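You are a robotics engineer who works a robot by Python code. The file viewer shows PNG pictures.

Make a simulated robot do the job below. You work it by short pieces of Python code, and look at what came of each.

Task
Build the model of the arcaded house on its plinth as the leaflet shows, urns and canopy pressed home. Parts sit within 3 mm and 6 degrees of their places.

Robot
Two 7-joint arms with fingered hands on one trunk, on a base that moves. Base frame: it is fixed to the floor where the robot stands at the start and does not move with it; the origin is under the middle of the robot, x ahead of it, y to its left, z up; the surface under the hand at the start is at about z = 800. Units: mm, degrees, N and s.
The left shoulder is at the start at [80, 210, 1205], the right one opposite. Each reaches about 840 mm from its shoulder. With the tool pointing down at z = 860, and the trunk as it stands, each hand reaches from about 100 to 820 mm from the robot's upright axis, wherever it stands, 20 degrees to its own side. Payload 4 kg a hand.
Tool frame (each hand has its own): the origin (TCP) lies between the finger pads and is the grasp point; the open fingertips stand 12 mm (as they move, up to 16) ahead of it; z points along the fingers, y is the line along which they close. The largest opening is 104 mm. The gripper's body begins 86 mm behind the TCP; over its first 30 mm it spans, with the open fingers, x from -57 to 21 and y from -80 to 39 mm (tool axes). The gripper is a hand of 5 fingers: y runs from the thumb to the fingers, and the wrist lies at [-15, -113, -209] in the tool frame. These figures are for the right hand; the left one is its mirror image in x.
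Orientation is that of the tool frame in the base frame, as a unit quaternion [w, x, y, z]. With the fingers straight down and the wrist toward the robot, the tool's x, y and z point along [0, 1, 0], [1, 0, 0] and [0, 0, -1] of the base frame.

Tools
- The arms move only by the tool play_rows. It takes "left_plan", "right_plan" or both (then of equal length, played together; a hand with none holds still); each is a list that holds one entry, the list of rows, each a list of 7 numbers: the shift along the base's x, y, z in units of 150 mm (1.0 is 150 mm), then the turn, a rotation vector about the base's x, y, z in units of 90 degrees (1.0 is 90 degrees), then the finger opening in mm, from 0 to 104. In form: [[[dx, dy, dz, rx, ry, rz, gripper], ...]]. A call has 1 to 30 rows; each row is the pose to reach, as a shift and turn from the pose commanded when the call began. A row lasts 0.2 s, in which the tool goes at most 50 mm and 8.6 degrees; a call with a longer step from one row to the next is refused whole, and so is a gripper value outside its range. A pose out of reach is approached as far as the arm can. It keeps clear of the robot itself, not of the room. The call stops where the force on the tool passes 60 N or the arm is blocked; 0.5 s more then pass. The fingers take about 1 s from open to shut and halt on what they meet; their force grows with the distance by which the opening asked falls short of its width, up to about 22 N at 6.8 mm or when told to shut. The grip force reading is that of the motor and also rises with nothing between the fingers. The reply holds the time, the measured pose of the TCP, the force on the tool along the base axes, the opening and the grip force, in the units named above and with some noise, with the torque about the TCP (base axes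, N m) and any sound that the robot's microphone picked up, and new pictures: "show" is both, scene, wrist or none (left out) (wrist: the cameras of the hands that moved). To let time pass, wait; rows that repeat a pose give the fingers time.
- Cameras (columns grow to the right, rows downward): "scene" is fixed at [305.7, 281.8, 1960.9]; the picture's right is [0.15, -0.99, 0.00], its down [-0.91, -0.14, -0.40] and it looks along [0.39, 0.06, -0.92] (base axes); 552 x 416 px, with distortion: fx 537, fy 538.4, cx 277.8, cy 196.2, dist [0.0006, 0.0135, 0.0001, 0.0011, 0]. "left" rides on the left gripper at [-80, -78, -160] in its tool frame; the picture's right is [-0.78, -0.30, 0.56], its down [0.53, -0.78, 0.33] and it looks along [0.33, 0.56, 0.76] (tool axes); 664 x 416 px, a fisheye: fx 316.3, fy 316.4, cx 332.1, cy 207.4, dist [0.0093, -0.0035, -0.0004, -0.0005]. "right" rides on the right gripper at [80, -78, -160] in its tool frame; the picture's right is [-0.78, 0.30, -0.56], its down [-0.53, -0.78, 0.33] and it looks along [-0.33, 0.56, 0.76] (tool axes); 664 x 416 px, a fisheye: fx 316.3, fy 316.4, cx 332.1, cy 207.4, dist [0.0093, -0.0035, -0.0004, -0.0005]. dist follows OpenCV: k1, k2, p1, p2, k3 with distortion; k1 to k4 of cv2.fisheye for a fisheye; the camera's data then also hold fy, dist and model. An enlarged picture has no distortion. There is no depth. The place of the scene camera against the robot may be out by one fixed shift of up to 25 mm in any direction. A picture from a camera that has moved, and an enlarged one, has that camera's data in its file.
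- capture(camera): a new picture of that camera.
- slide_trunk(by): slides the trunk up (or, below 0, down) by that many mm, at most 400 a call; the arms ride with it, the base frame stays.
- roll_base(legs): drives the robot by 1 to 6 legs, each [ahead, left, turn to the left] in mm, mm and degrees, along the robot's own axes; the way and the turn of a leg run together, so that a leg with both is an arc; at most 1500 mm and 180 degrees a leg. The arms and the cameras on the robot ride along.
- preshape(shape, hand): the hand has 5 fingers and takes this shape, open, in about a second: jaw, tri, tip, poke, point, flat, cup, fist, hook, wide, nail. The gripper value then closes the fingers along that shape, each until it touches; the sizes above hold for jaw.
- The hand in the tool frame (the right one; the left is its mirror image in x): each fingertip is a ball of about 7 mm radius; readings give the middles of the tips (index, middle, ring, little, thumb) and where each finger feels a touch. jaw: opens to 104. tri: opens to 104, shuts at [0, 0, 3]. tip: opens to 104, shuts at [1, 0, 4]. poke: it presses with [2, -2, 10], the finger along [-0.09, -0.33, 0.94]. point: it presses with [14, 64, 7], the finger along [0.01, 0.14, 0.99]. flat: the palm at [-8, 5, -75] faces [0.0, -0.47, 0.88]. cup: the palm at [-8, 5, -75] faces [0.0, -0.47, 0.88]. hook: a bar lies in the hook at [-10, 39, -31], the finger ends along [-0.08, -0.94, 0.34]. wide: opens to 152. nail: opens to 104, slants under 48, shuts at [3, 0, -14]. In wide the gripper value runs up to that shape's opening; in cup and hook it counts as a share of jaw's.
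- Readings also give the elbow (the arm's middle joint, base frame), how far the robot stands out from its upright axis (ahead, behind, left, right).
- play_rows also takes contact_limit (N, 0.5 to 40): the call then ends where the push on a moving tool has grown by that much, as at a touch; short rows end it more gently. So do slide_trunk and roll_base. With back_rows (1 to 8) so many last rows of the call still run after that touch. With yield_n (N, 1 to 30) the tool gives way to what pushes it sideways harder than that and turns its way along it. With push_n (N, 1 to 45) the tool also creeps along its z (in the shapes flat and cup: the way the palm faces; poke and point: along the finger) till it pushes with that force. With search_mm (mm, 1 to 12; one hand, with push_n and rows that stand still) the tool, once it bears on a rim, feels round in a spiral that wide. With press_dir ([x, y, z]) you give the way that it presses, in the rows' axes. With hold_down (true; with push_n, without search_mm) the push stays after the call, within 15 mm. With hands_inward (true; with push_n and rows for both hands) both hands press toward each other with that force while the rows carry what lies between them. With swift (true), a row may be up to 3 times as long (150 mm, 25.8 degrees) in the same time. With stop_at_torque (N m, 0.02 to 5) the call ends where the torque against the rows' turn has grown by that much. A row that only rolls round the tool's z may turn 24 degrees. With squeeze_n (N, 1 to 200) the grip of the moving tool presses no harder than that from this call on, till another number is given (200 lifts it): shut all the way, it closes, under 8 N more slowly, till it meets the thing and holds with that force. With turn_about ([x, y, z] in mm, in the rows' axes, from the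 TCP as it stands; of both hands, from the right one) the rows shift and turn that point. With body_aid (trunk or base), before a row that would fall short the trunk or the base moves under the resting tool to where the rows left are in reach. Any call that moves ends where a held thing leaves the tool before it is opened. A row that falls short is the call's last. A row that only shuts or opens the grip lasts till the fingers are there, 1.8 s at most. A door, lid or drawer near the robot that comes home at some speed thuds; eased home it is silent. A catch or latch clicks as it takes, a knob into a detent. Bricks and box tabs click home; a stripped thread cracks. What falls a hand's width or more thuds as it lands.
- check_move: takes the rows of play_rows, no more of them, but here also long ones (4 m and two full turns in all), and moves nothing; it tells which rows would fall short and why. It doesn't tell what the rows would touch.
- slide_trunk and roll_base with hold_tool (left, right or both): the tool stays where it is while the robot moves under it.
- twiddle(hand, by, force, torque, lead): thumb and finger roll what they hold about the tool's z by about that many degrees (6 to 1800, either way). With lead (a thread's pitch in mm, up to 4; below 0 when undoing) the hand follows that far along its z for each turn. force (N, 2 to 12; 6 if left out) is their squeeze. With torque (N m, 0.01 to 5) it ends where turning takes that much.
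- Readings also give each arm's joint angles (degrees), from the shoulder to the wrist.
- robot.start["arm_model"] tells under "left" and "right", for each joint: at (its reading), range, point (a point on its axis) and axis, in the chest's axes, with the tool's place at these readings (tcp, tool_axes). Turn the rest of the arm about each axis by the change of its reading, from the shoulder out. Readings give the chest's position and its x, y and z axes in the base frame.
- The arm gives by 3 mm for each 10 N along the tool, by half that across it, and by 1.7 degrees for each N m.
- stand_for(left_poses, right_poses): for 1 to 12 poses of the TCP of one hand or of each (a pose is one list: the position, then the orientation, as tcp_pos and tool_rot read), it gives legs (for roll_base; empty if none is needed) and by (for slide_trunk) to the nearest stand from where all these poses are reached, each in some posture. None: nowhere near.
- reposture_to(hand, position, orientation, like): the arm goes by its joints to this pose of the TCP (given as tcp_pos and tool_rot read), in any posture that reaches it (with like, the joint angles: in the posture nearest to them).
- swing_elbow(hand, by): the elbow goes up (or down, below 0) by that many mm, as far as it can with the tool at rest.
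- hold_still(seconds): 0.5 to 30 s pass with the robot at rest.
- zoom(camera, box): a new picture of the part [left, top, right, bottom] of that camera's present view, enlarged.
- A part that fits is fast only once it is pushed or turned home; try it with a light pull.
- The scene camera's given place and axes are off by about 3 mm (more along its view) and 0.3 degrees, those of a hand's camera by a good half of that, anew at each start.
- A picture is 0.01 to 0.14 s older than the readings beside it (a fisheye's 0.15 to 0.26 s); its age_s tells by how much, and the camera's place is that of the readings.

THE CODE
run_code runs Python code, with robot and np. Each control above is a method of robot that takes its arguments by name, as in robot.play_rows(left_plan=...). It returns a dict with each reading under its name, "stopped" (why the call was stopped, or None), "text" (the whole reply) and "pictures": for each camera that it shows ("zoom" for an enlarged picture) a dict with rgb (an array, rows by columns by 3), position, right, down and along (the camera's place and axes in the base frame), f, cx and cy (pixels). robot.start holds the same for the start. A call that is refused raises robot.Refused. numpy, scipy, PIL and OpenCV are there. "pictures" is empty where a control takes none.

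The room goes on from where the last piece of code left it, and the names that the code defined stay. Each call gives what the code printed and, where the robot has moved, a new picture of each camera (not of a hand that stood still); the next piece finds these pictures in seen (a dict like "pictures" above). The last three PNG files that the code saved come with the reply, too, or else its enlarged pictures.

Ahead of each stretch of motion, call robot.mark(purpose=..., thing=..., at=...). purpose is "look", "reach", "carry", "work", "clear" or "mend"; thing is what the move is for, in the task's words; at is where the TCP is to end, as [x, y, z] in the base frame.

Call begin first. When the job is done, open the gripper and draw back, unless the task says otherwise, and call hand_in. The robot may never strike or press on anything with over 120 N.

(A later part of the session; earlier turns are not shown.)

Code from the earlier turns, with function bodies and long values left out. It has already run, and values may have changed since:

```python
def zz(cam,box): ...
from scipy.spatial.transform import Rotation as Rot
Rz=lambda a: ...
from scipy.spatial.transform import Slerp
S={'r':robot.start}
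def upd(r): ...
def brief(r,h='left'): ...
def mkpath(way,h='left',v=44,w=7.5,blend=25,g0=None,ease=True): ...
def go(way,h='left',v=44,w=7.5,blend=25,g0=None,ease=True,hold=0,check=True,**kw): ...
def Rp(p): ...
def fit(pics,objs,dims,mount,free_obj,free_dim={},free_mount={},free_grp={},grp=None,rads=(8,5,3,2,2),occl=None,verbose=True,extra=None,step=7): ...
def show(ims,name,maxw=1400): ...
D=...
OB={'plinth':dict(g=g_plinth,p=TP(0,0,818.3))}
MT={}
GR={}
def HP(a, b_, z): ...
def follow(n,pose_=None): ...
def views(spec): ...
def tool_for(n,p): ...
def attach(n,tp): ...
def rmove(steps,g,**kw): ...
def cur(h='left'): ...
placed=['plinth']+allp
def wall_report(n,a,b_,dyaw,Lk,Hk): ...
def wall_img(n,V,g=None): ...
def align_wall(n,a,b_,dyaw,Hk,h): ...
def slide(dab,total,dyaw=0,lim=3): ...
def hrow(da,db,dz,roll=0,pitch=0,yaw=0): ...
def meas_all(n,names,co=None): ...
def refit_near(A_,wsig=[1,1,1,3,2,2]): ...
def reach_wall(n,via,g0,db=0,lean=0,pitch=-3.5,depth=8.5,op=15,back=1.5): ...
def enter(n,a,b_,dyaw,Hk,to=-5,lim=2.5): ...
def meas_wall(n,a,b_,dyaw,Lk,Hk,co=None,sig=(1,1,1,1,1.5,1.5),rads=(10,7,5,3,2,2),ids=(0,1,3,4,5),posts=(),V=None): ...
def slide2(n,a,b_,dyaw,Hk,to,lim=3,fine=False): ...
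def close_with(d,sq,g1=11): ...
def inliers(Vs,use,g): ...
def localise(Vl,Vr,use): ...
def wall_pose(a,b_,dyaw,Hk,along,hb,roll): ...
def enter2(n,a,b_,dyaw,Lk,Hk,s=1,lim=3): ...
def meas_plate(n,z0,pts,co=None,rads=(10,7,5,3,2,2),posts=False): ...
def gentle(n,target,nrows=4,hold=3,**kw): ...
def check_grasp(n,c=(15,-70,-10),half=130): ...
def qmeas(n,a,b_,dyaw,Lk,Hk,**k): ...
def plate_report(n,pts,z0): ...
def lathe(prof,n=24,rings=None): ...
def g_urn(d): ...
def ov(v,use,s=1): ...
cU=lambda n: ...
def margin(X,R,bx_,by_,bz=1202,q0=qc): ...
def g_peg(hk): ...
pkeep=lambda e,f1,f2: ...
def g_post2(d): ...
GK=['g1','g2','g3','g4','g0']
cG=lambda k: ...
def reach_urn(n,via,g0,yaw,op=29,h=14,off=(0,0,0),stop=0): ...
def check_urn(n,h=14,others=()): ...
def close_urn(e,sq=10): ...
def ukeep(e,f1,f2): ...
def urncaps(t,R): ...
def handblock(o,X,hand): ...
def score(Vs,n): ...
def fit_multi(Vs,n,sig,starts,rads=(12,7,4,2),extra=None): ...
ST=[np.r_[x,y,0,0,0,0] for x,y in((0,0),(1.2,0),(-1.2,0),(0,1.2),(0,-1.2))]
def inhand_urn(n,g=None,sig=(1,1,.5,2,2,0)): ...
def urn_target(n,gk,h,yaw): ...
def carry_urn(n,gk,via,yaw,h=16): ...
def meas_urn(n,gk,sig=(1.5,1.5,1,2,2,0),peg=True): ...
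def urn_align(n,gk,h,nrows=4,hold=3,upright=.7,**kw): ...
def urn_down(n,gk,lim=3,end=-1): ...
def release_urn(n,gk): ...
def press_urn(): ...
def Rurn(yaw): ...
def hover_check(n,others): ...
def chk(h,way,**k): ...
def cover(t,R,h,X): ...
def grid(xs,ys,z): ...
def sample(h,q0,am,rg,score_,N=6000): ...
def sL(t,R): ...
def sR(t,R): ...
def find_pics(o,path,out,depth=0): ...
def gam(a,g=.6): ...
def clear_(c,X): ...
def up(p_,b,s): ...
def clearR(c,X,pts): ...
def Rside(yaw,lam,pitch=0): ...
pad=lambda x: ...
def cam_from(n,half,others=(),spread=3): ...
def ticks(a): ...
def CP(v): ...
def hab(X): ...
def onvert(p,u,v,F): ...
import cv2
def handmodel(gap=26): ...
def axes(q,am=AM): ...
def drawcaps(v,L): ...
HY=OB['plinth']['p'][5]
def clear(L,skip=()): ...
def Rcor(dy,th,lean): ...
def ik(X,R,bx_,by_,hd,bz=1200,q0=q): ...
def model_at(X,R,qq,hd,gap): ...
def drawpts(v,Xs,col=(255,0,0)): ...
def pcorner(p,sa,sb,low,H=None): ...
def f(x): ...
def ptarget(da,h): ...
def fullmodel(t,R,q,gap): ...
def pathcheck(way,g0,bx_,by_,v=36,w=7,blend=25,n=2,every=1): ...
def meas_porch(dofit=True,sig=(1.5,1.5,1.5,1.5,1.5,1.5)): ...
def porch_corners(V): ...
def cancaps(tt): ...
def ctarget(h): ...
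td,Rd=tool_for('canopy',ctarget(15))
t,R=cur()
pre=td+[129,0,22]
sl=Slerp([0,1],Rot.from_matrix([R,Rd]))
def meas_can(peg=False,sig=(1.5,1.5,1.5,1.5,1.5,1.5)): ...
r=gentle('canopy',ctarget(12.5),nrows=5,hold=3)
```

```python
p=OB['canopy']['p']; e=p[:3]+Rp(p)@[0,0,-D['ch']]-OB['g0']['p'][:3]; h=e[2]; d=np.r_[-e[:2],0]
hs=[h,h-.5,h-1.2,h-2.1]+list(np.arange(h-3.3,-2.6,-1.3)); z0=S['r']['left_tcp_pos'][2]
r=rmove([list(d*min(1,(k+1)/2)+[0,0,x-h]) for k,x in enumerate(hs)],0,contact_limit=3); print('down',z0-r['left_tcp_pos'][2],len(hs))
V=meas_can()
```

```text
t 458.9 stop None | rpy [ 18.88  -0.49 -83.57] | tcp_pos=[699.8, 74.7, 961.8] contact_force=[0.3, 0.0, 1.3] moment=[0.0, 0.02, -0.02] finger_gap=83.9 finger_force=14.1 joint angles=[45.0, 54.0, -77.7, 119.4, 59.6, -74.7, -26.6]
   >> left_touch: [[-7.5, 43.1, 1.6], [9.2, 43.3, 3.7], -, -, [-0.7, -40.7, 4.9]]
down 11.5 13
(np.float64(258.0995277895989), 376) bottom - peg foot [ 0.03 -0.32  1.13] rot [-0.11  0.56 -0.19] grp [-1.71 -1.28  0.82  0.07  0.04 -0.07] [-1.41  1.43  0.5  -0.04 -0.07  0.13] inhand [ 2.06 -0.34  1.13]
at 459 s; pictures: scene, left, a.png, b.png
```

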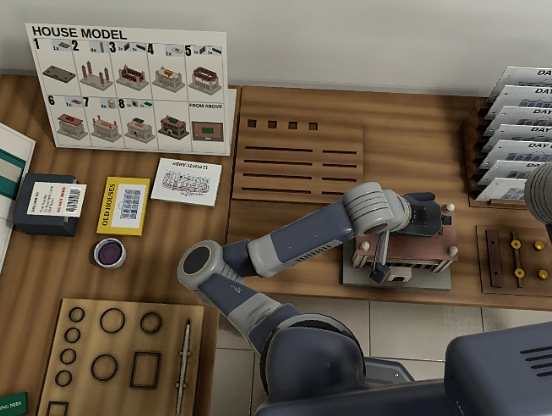

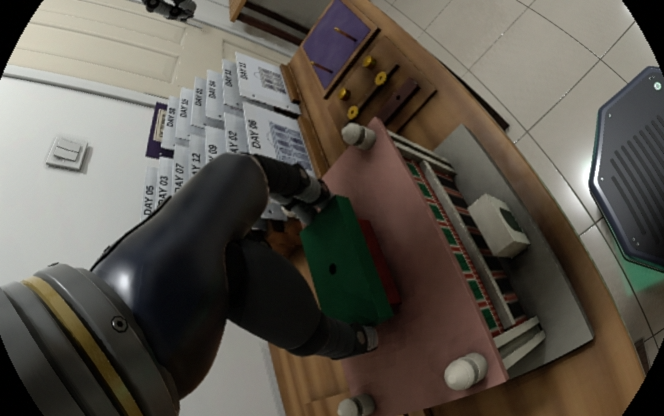

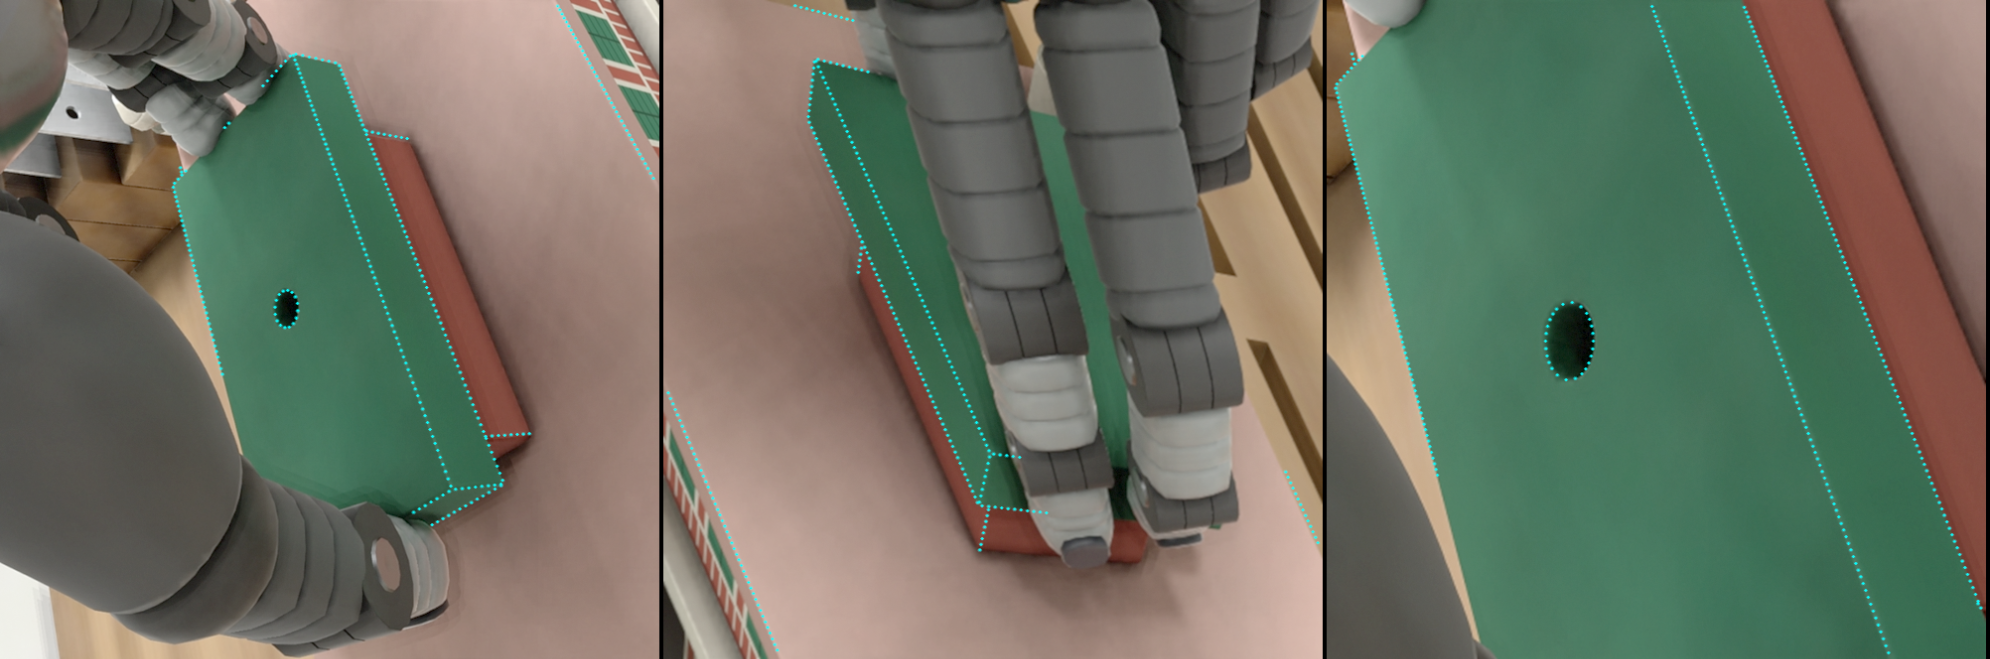

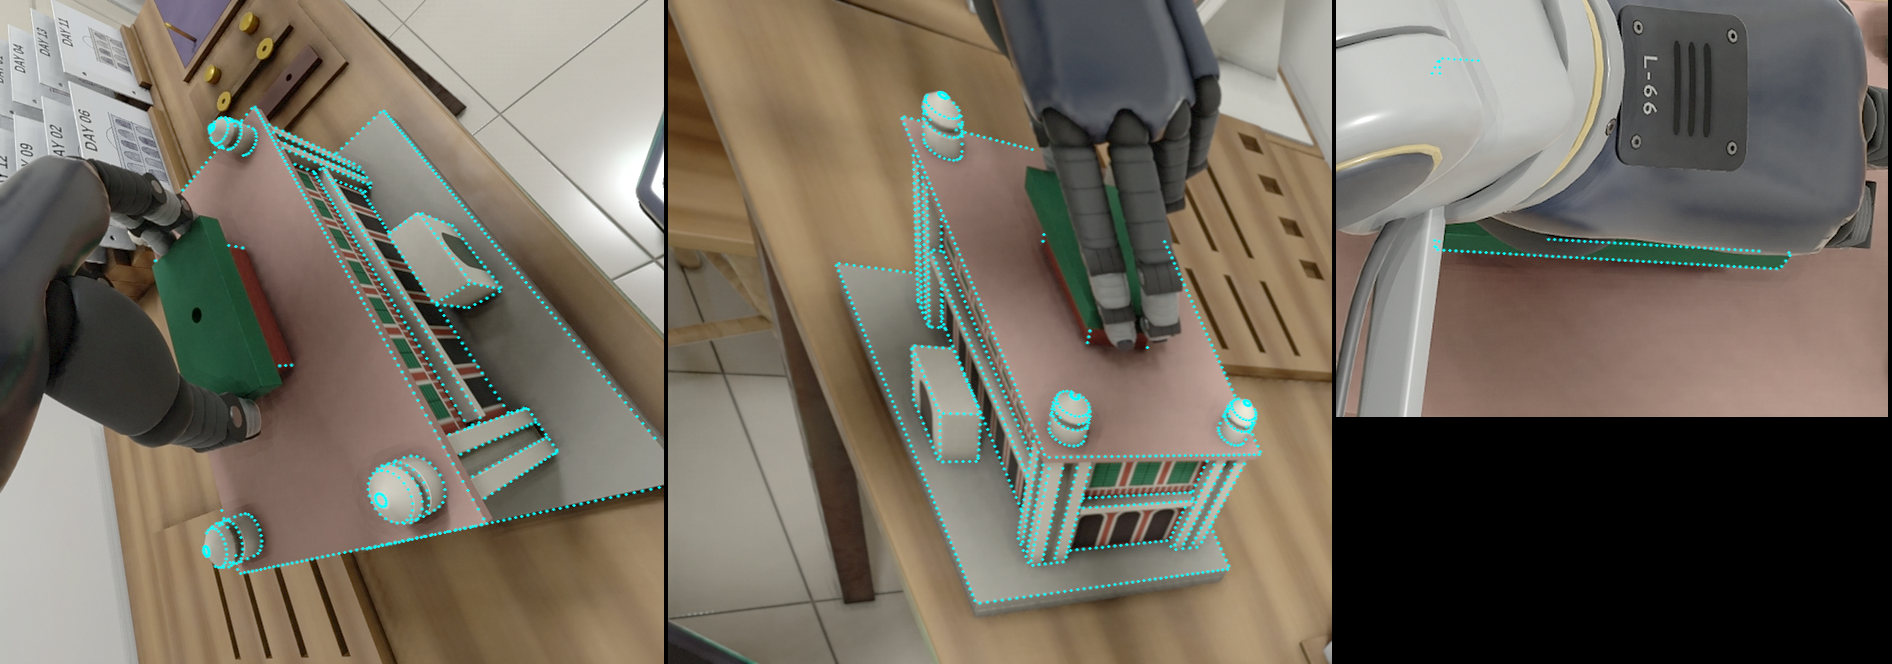

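```python
t=cur()[0]; z0=S['r']['left_tcp_pos'][2]
robot.mark(purpose='work',thing='press the canopy home',at=list(t-[0,0,1]))
r=upd(robot.play_rows(left_plan=[[[0,0,0,0,0,0,0]]*6],push_n=8,press_dir=[0,0,-1],squeeze_n=18)); brief(r); print('down',z0-r['left_tcp_pos'][2],r.get('left_mean force'),[l for l in r['text'].split('\n') if 'heard' in l])
V=meas_can()
```

```text
t 460.2 stop None | rpy [ 18.87  -0.62 -83.48] | tcp_pos=[699.2, 74.1, 958.7] contact_force=[0.5, 0.3, 7.7] moment=[0.02, 0.04, 0.03] finger_gap=82.3 finger_force=17.7 joint angles=[45.2, 53.6, -78.1, 119.4, 59.2, -74.4, -26.7]
   >> left_touch: [[-8.2, 42.0, 2.3], [9.0, 43.3, 4.1], -, -, [0.7, -41.3, 2.6]]
   >> heard: snap
down 3.099999999999909 [0.5, 0.24, 5.56] ['heard: snap']
(np.float64(262.62651298378546), 376) bottom - peg foot [ 0.37 -0.1  -0.3 ] rot [-0.05  0.13 -0.11] grp [-1.13 -1.87  1.8   0.13  0.06 -0.14] [-1.28  1.27  0.45 -0.05 -0.1   0.13] inhand [ 2.99 -0.89  0.42]
at 460 s; pictures: scene, a.png, b.png
```

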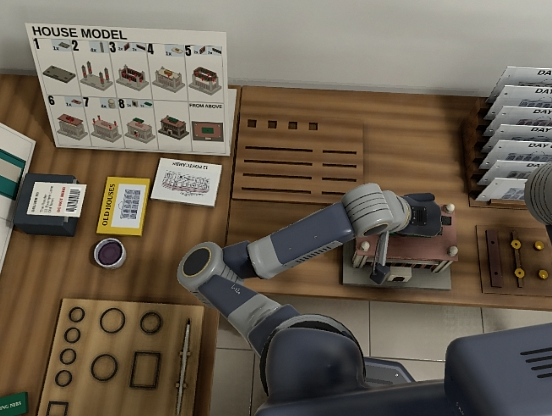

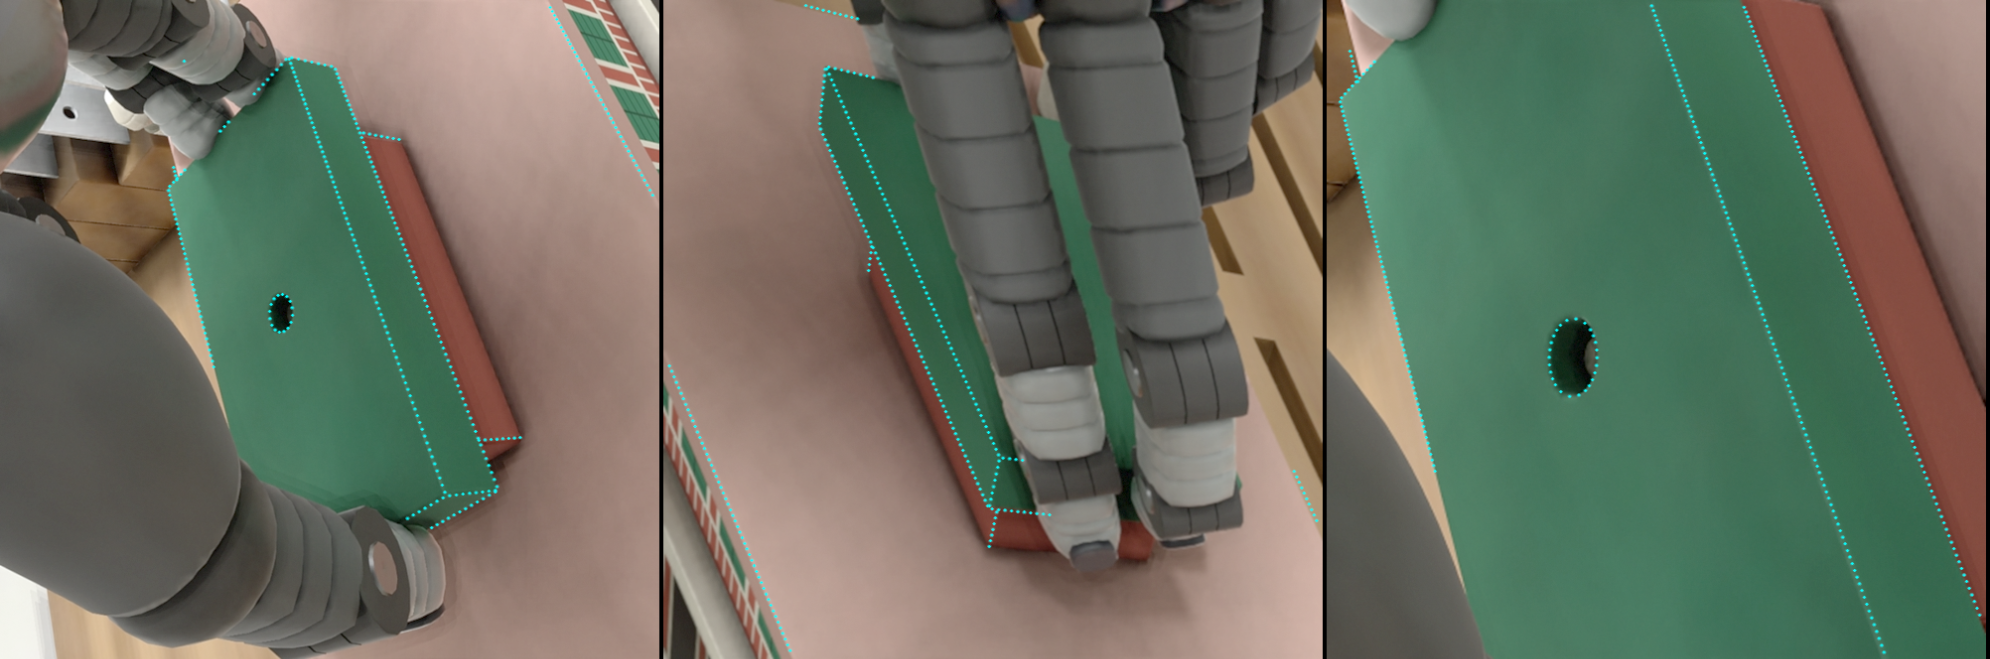

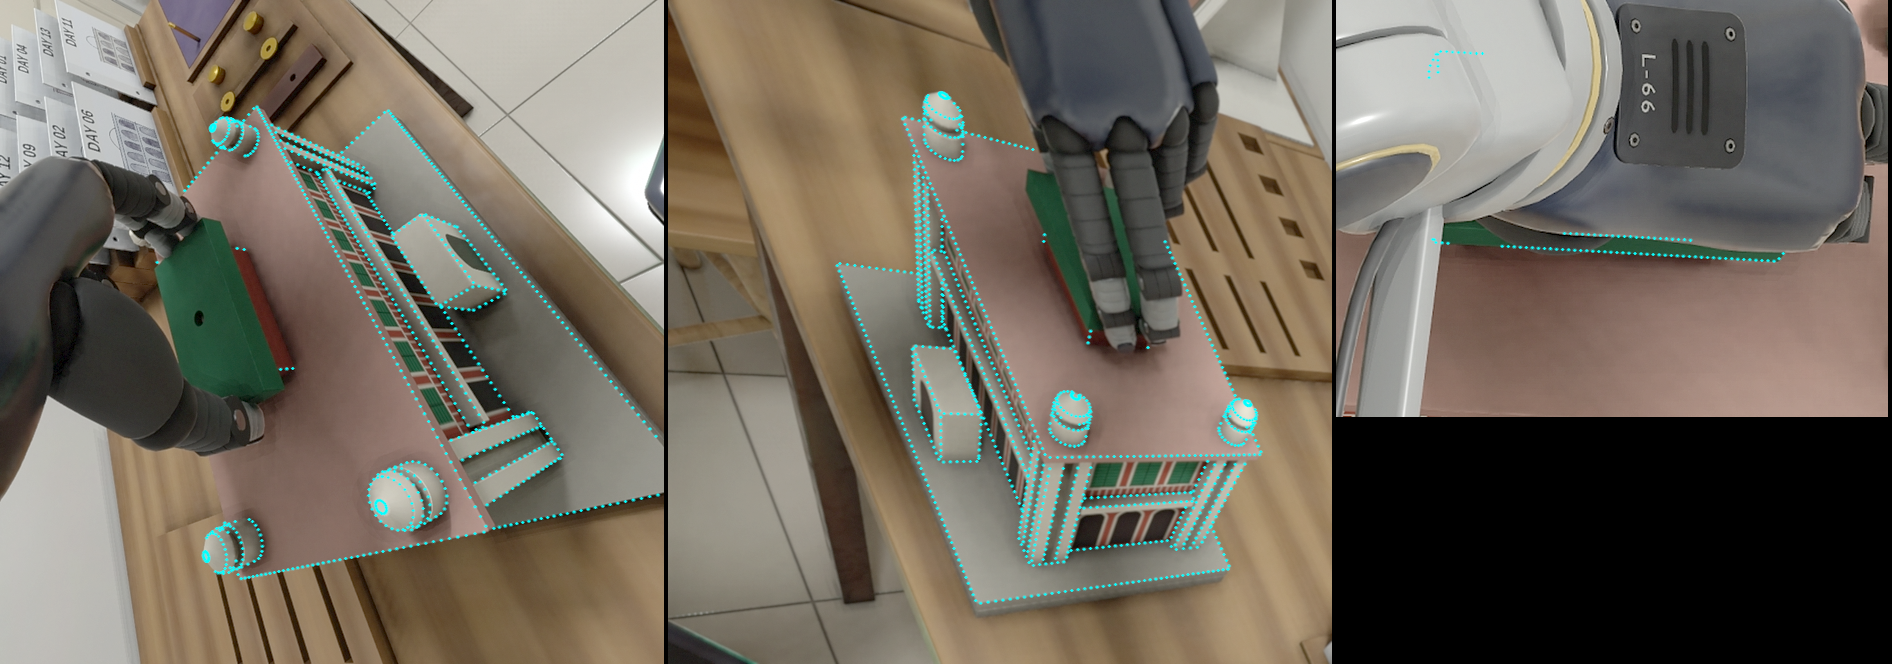

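```python
robot.mark(purpose='work',thing='try the canopy with a light pull',at=list(cur()[0]+[0,0,2]))
z0=S['r']['left_tcp_pos'][2]
r=rmove([(0,0,2),(0,0,4),(0,0,5.3),(0,0,5.3),(0,0,5.3),(0,0,5.3)],0); print('up',r['left_tcp_pos'][2]-z0,r.get('left_mean force'),[l for l in r['text'].split('\n') if 'heard' in l])
V=meas_can()
```

```text
t 461.6 stop None | rpy [ 18.55  -0.22 -83.64] | tcp_pos=[699.1, 74.9, 960.9] contact_force=[0.2, 0.8, -0.7] moment=[0.05, 0.02, -0.02] finger_gap=82.2 finger_force=18.2 joint angles=[44.9, 54.0, -77.7, 119.5, 59.6, -74.9, -26.5]
   >> left_touch: [[-8.0, 42.4, 2.8], [9.0, 43.6, 3.4], -, -, [-2.0, -40.4, 4.1]]
up 2.199999999999932 [0.14, 0.23, -0.65] []
(np.float64(270.8754249503961), 381) bottom - peg foot [-0.64 -0.03  0.35] rot [-0.43  0.12  0.16] grp [-1.84 -1.88  1.16  0.29  0.14 -0.06] [-1.45  1.3   0.48 -0.11 -0.08  0.25] inhand [ 1.52 -0.66  1.24]
at 462 s; pictures: scene, a.png, b.png
```

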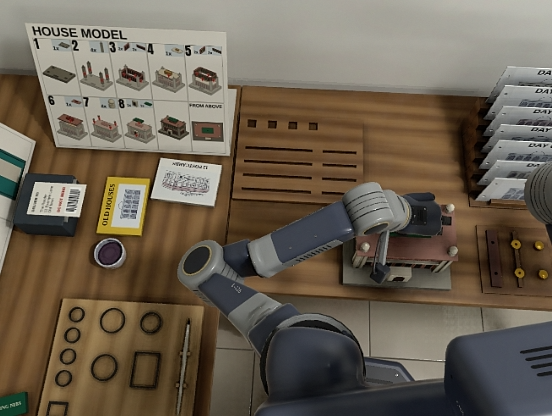

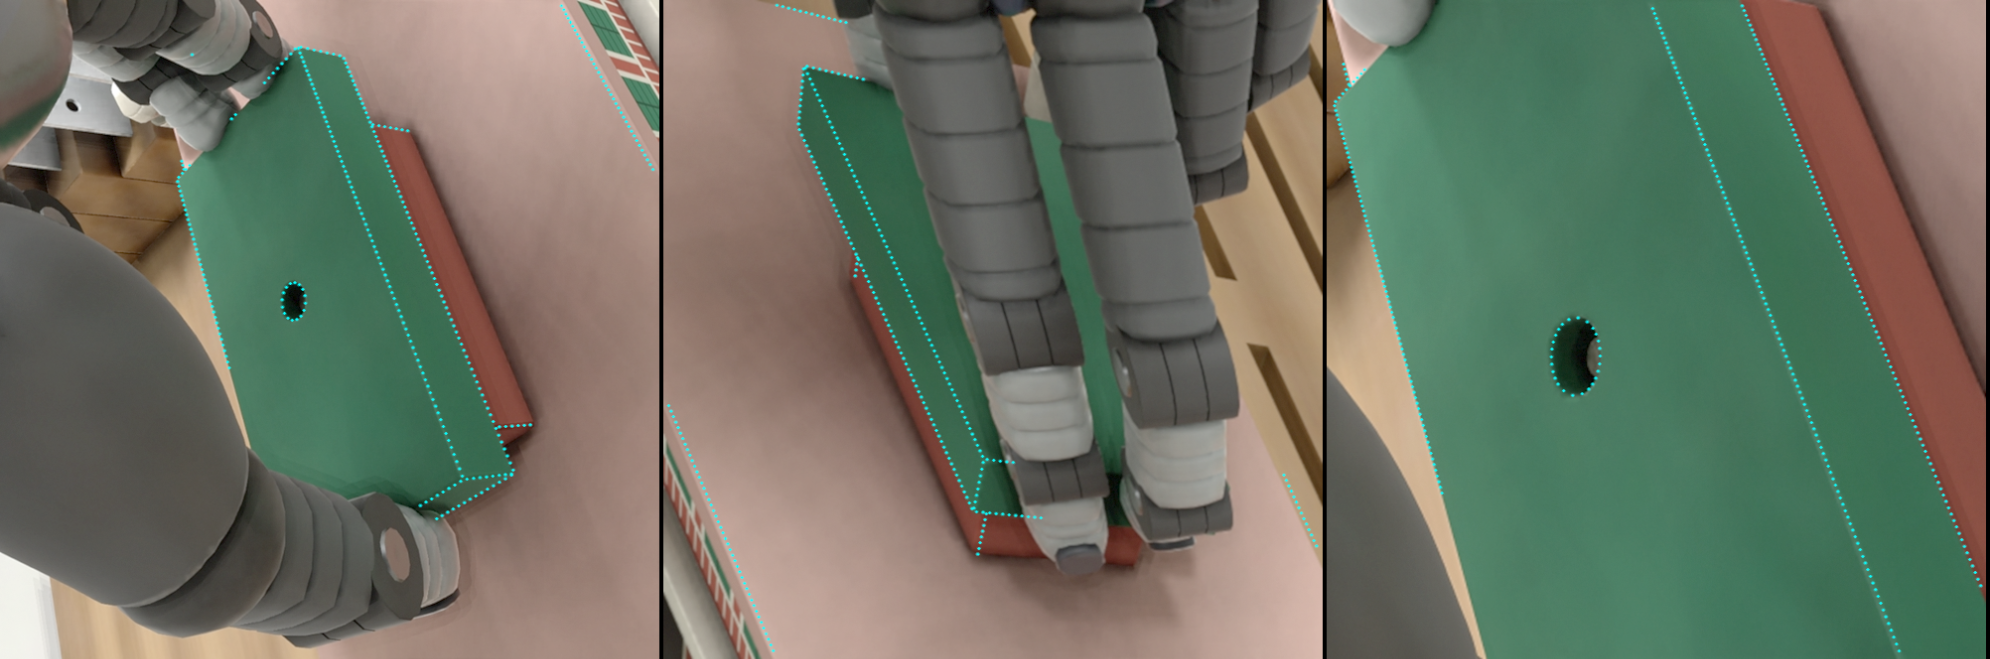

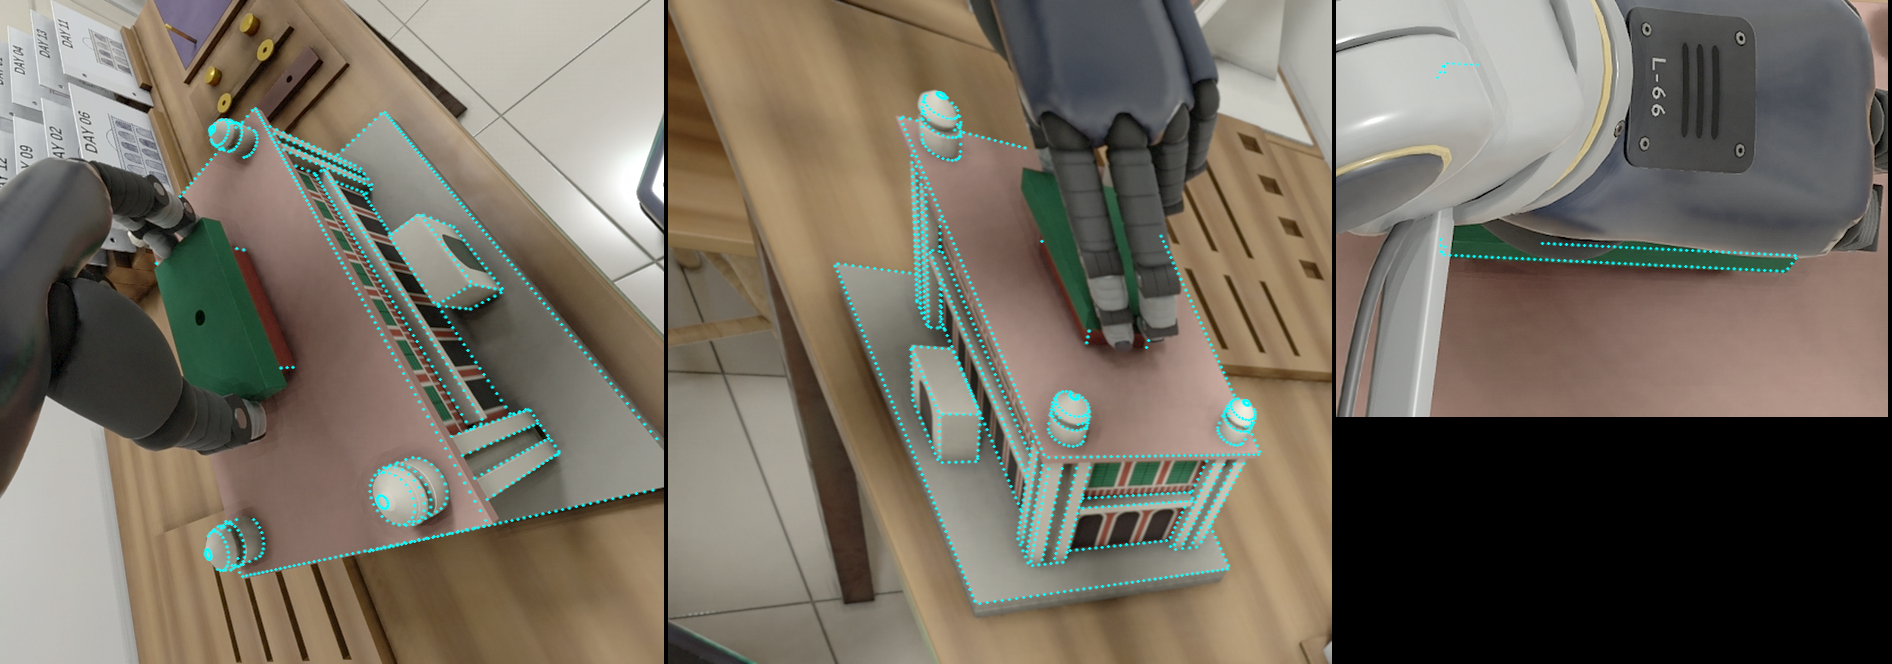

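```python
t,R=cur(); fin=np.array([720,270,1050.])
robot.mark(purpose='clear',thing='canopy',at=list(fin))
way=[(t+[0,0,55],R,104),(fin,R,104)]
print(robot.check_move(left_plan=[mkpath(way,'left',36,7,25,102,True)])['text'])
r=upd(robot.play_rows(left_plan=[[[0,0,0,0,0,0,102]]])); brief(r)
OB['canopy']['p'][:]=ctarget(0); placed.append('canopy'); GK.remove('g0')
r=go(way,g0=102,v=36,blend=25,hold=2)
```

```text
every row is in reach
left fingertips at the last pose, as now bent (base frame): [[718.0, 226.0, 1044.0], [734.0, 226.0, 1050.0], [721.0, 278.0, 1121.0], [730.0, 281.0, 1130.0], [714.0, 319.0, 1046.0]]
t 463.4 stop None | rpy [ 18.77  -0.48 -83.57] | tcp_pos=[699.0, 74.8, 961.3] contact_force=[0.8, -0.2, 0.0] moment=[-0.02, 0.0, 0.02] finger_gap=101.7 finger_force=0.1 joint angles=[45.0, 54.0, -77.7, 119.5, 59.5, -74.8, -26.5]
t 465.9 stop None | rpy [ 18.77  -0.46 -83.68] | tcp_pos=[720.0, 271.1, 1052.3] contact_force=[0.8, 0.1, 0.4] moment=[-0.04, 0.01, -0.02] finger_gap=100.3 finger_force=0.0 joint angles=[67.5, 62.8, -53.9, 109.4, 92.7, -94.2, -55.5]
at 466 s; pictures: scene, left
```

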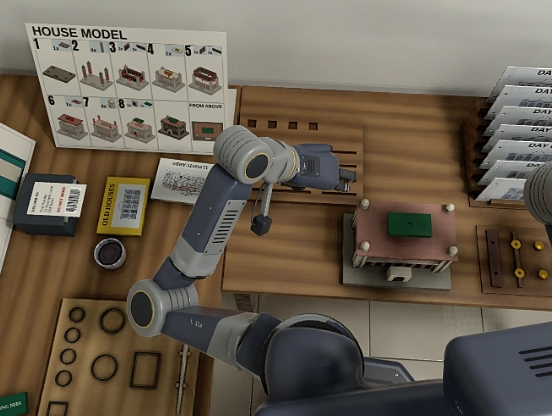

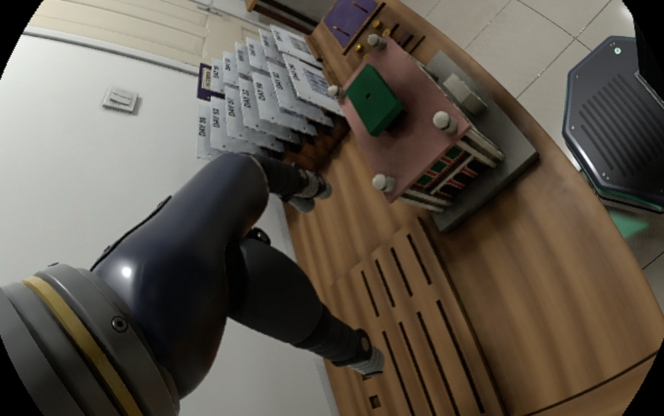

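```python
V,tp=views([('left',HP(-10,20,890),105),('right',HP(0,0,890),95),('scene',HP(-10,0,890),66),('left',HP(0,20,935),70),('right',HP(0,-10,935),62)])
for v in V: v['hand']=[]
V[2]['grp']='scene_fin'; GR['scene_fin']=np.zeros(6)
gl_,gr_=V[0]['grp'],V[1]['grp']; GR[gl_]=np.array([-1,-1.5,1.5,.1,0,-.05]); GR[gr_]=np.array([-1.3,1.3,.5,-.05,-.08,.14])
base=[x for x in placed if x not in('canopy','porch','u1','u2','u3','u4')]
fit([(V[0],base),(V[1],base),(V[2],base)],OB,D,MT,{},free_grp={gl_:[3,3,3,.2,.2,.2],gr_:[2,2,2,.2,.2,.2],'scene_fin':[2,2,2,.05,.05,.05]},grp=GR,rads=(10,6,3,2),step=7)
nom={n:OB[n]['p'].copy() for n in placed}
for n,sig in [('roof',[1,1,1,1,1,1]),('canopy',[1,1,1,1,1,1]),('porch',[1,1,1,1,1,1])]+[(u,[1,1,1,1,1,0]) for u in('u1','u2','u3','u4')]+[(p_,[1,1,1,1,1,1]) for p_ in('p1','p2','p3','p4')]:
    try:
        fit([(v,[n]) for v in V],OB,D,MT,{n:sig},grp=GR,rads=(6,4,2),step=5,occl=placed,verbose=False)
        d=OB[n]['p']-nom[n]; print(n,'at',hab(OB[n]['p'][:3]),'shift',np.round(d[:3],1),'turn',np.round(d[3:],1))
    except Exception as e_: print(n,e_)
show([gam(ov(V[0],placed,1)),gam(ov(V[1],placed,1)),gam(ov(V[2],placed,1))],'a.png',1990)
show([gam(V[0]['rgb']),gam(V[1]['rgb']),gam(V[2]['rgb'])],'b.png',1990)
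zl=zz('scene',[20,15,240,160]); show([cv2.resize(zl['rgb'],None,fx=2.4,fy=2.4,interpolation=cv2.INTER_CUBIC)],'c.png',1900)
```

```text
fit n 1837 found 0.91 med 0.44 px
   grp left_136 [-2.56 -2.39  1.01  0.18  0.13 -0.25]
   grp right_136 [-0.12  1.04  0.07 -0.11 -0.22  0.17]
   grp scene_fin [ 0.55 -0.73 -0.43 -0.02 -0.01  0.01]
roof at [ -0.7   0.  928. ] shift [-0.7  0.3 -0. ] turn [0.1 0.1 0.4]
canopy at [ -0.3   0.2 960.2] shift [-0.1 -0.1  0.4] turn [0.1 0.3 0.5]
porch at [-69.2  -0.6 861.9] shift [-0.1 -0.6  1.2] turn [ 0.8 -0.1  0.1]
u1 at [ 45.7  84.6 928.5] shift [ 0.5 -0.6  0.4] turn [-0.  -0.4  0. ]
u2 at [-44.5 -85.  928.7] shift [0.4 0.2 0.6] turn [ 0.6 -0.1  0. ]
u3 at [ 45.5 -85.3 928.3] shift [0.2 0.2 0.1] turn [-0.3  0.3  0. ]
u4 at [-44.5  84.8 929. ] shift [ 0.2 -0.1  0.9] turn [-0.4 -0.4  0. ]
p1 at [ 45.2  85.2 922.1] shift [ 0.2  0.2 -0. ] turn [-0.1  0.   0.3]
p2 at [ 45.4 -85.1 922.1] shift [ 0.4 -0.1 -0. ] turn [ 0.3  0.1 -0.1]
p3 at [-44.6 -85.  922.1] shift [ 0.4  0.1 -0. ] turn [-0.3  0.3 -0.3]
p4 at [-44.7  85.2 922.1] shift [ 0.3  0.2 -0. ] turn [-0.1  0.2  0.6]
at 466 s; pictures: a.png, b.png, c.png
```

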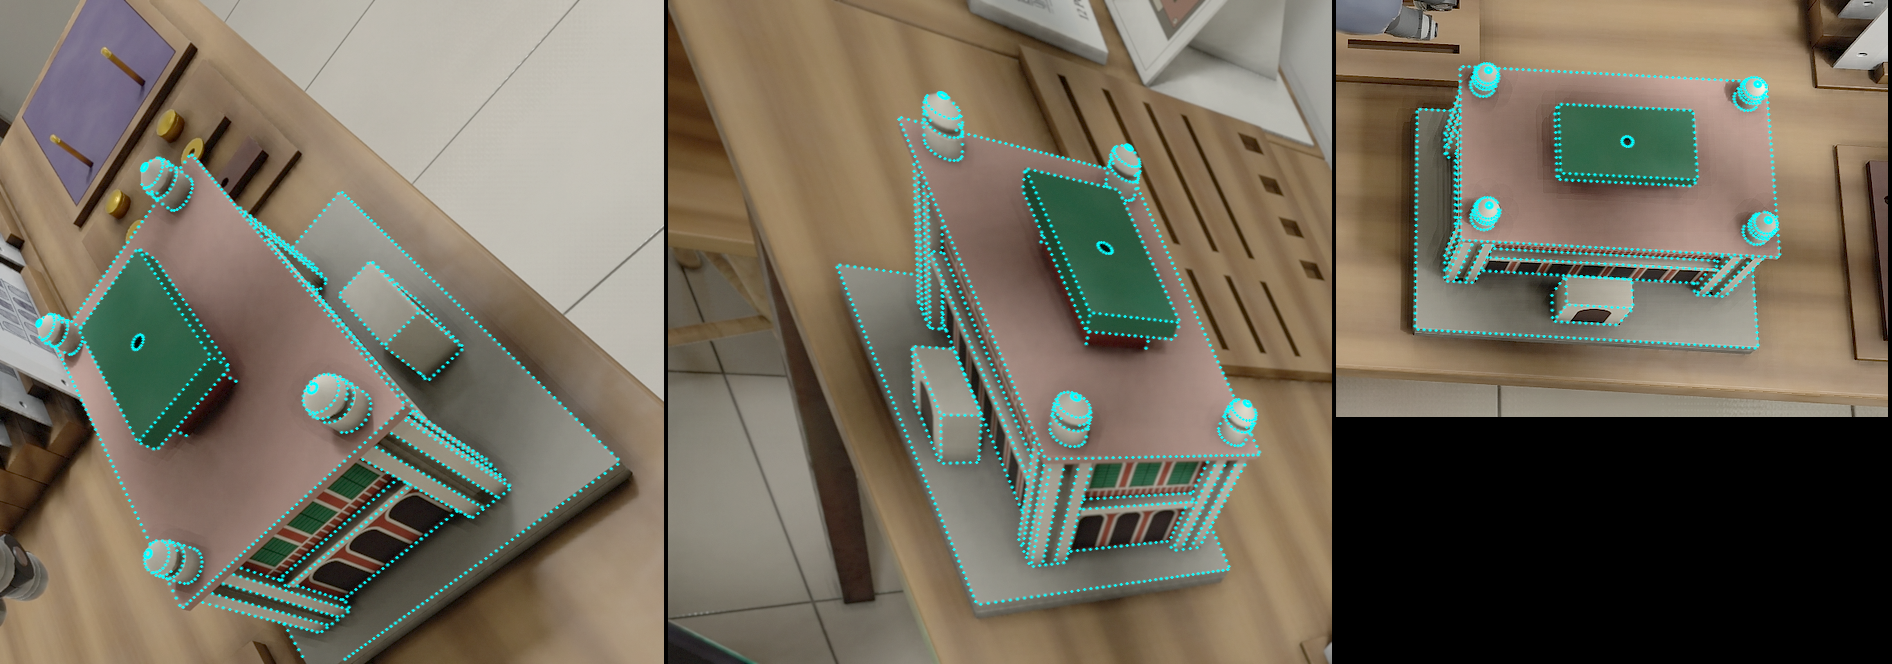

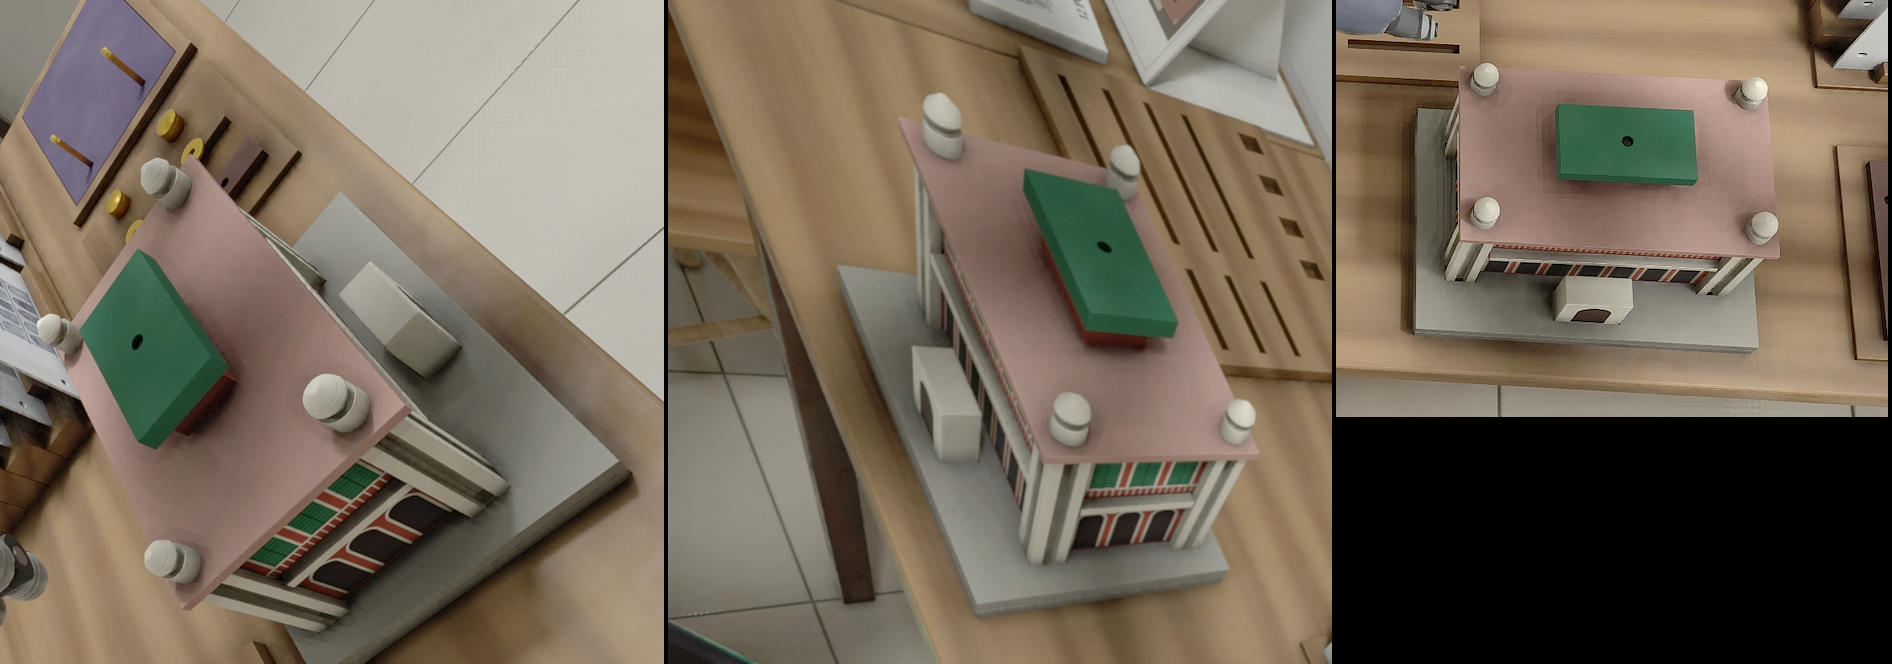

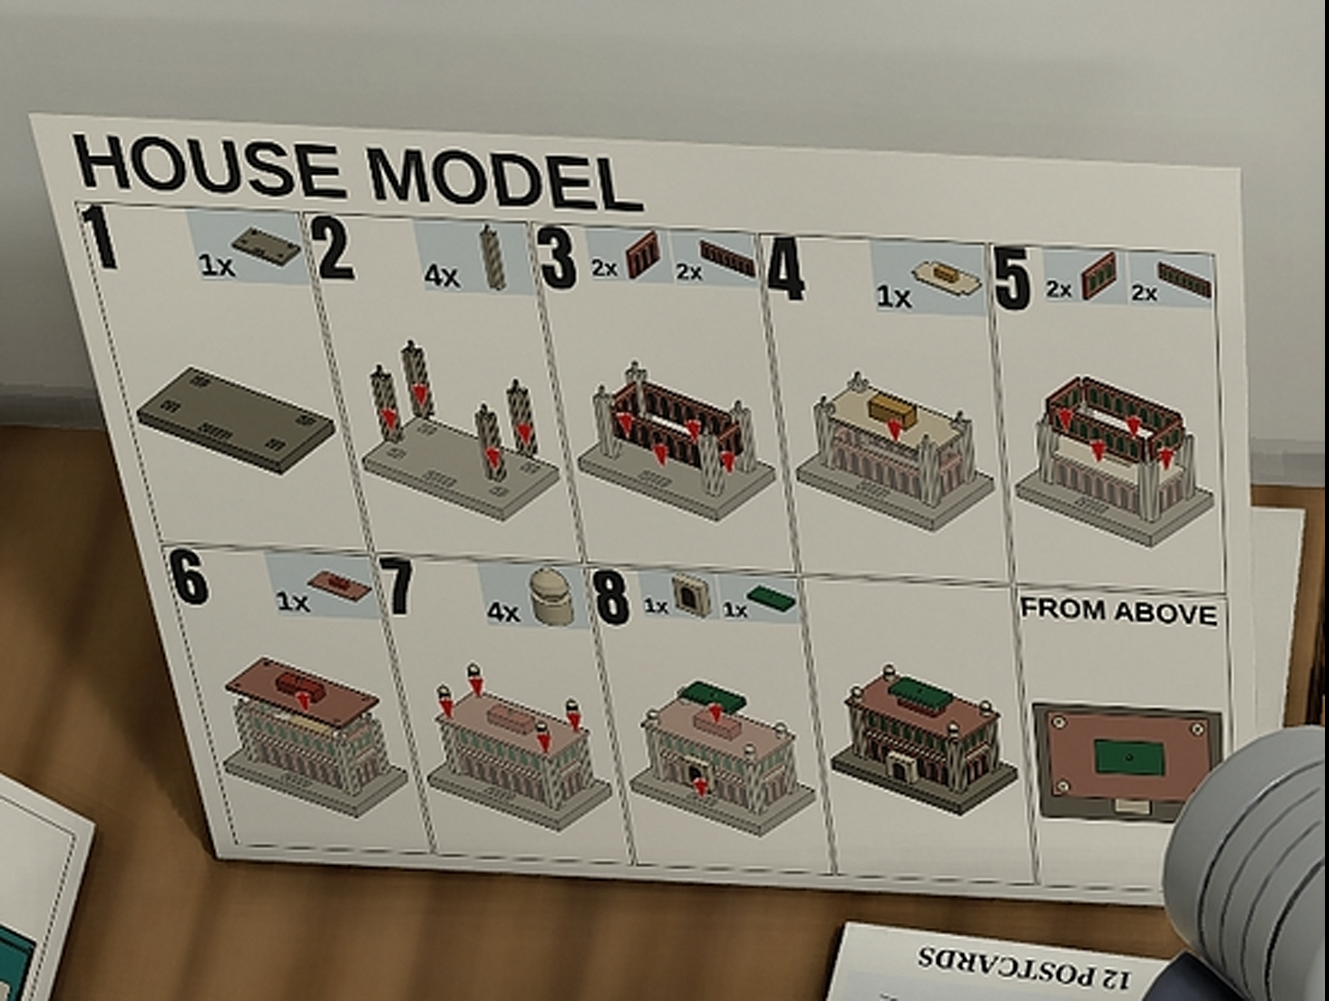

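```python
ims=[];ims2=[]
for u in ('u4','u1','u2','u3'):
    c=nom[u][:3]; OB[u]['p'][:]=nom[u]
    W,tp=views([('left',c+[0,0,10],22),('right',c+[0,0,10],18),('scene',c+[0,0,10],11)])
    for v in W: v['hand']=[]
    GR[W[0]['grp']]=GR[gl_].copy(); GR[W[1]['grp']]=GR[gr_].copy(); W[2]['grp']='sf'+u; GR['sf'+u]=GR['scene_fin'].copy()
    # tie each zoom to the roof corner beside the urn, then fit the urn
    fit([(v,['roof']) for v in W],OB,D,MT,{},free_grp={v['grp']:[1,1,1,.02,.02,.02] for v in W},grp=GR,rads=(10,6,3),step=6,occl=placed,verbose=False)
    fit([(v,[u]) for v in W],OB,D,MT,{u:[1,1,1,1,1,0]},grp=GR,rads=(10,6,3,2),step=5,occl=placed,verbose=False)
    print(u,'foot over roof',round(OB[u]['p'][2]-OB['roof']['p'][2],2),np.round(OB[u]['p']-nom[u],2))
    ims.append(cv2.resize(gam(W[0]['rgb']),(490,490),interpolation=cv2.INTER_AREA)); ims2.append(cv2.resize(gam(W[1]['rgb']),(490,490),interpolation=cv2.INTER_AREA))
show(ims,'a.png',1990); show(ims2,'b.png',1990)
```

```text
u4 foot over roof 0.79 [ 0.05 -0.11  0.69 -0.01  0.18  0.  ]
u1 foot over roof 0.49 [ 0.42 -0.64  0.39  0.05 -0.21  0.  ]
u2 foot over roof 0.42 [ 0.38 -0.24  0.33  1.26  0.05  0.  ]
u3 foot over roof 0.04 [ 0.24 -0.31 -0.05  0.15  0.46  0.  ]
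at 466 s; pictures: a.png, b.png
```

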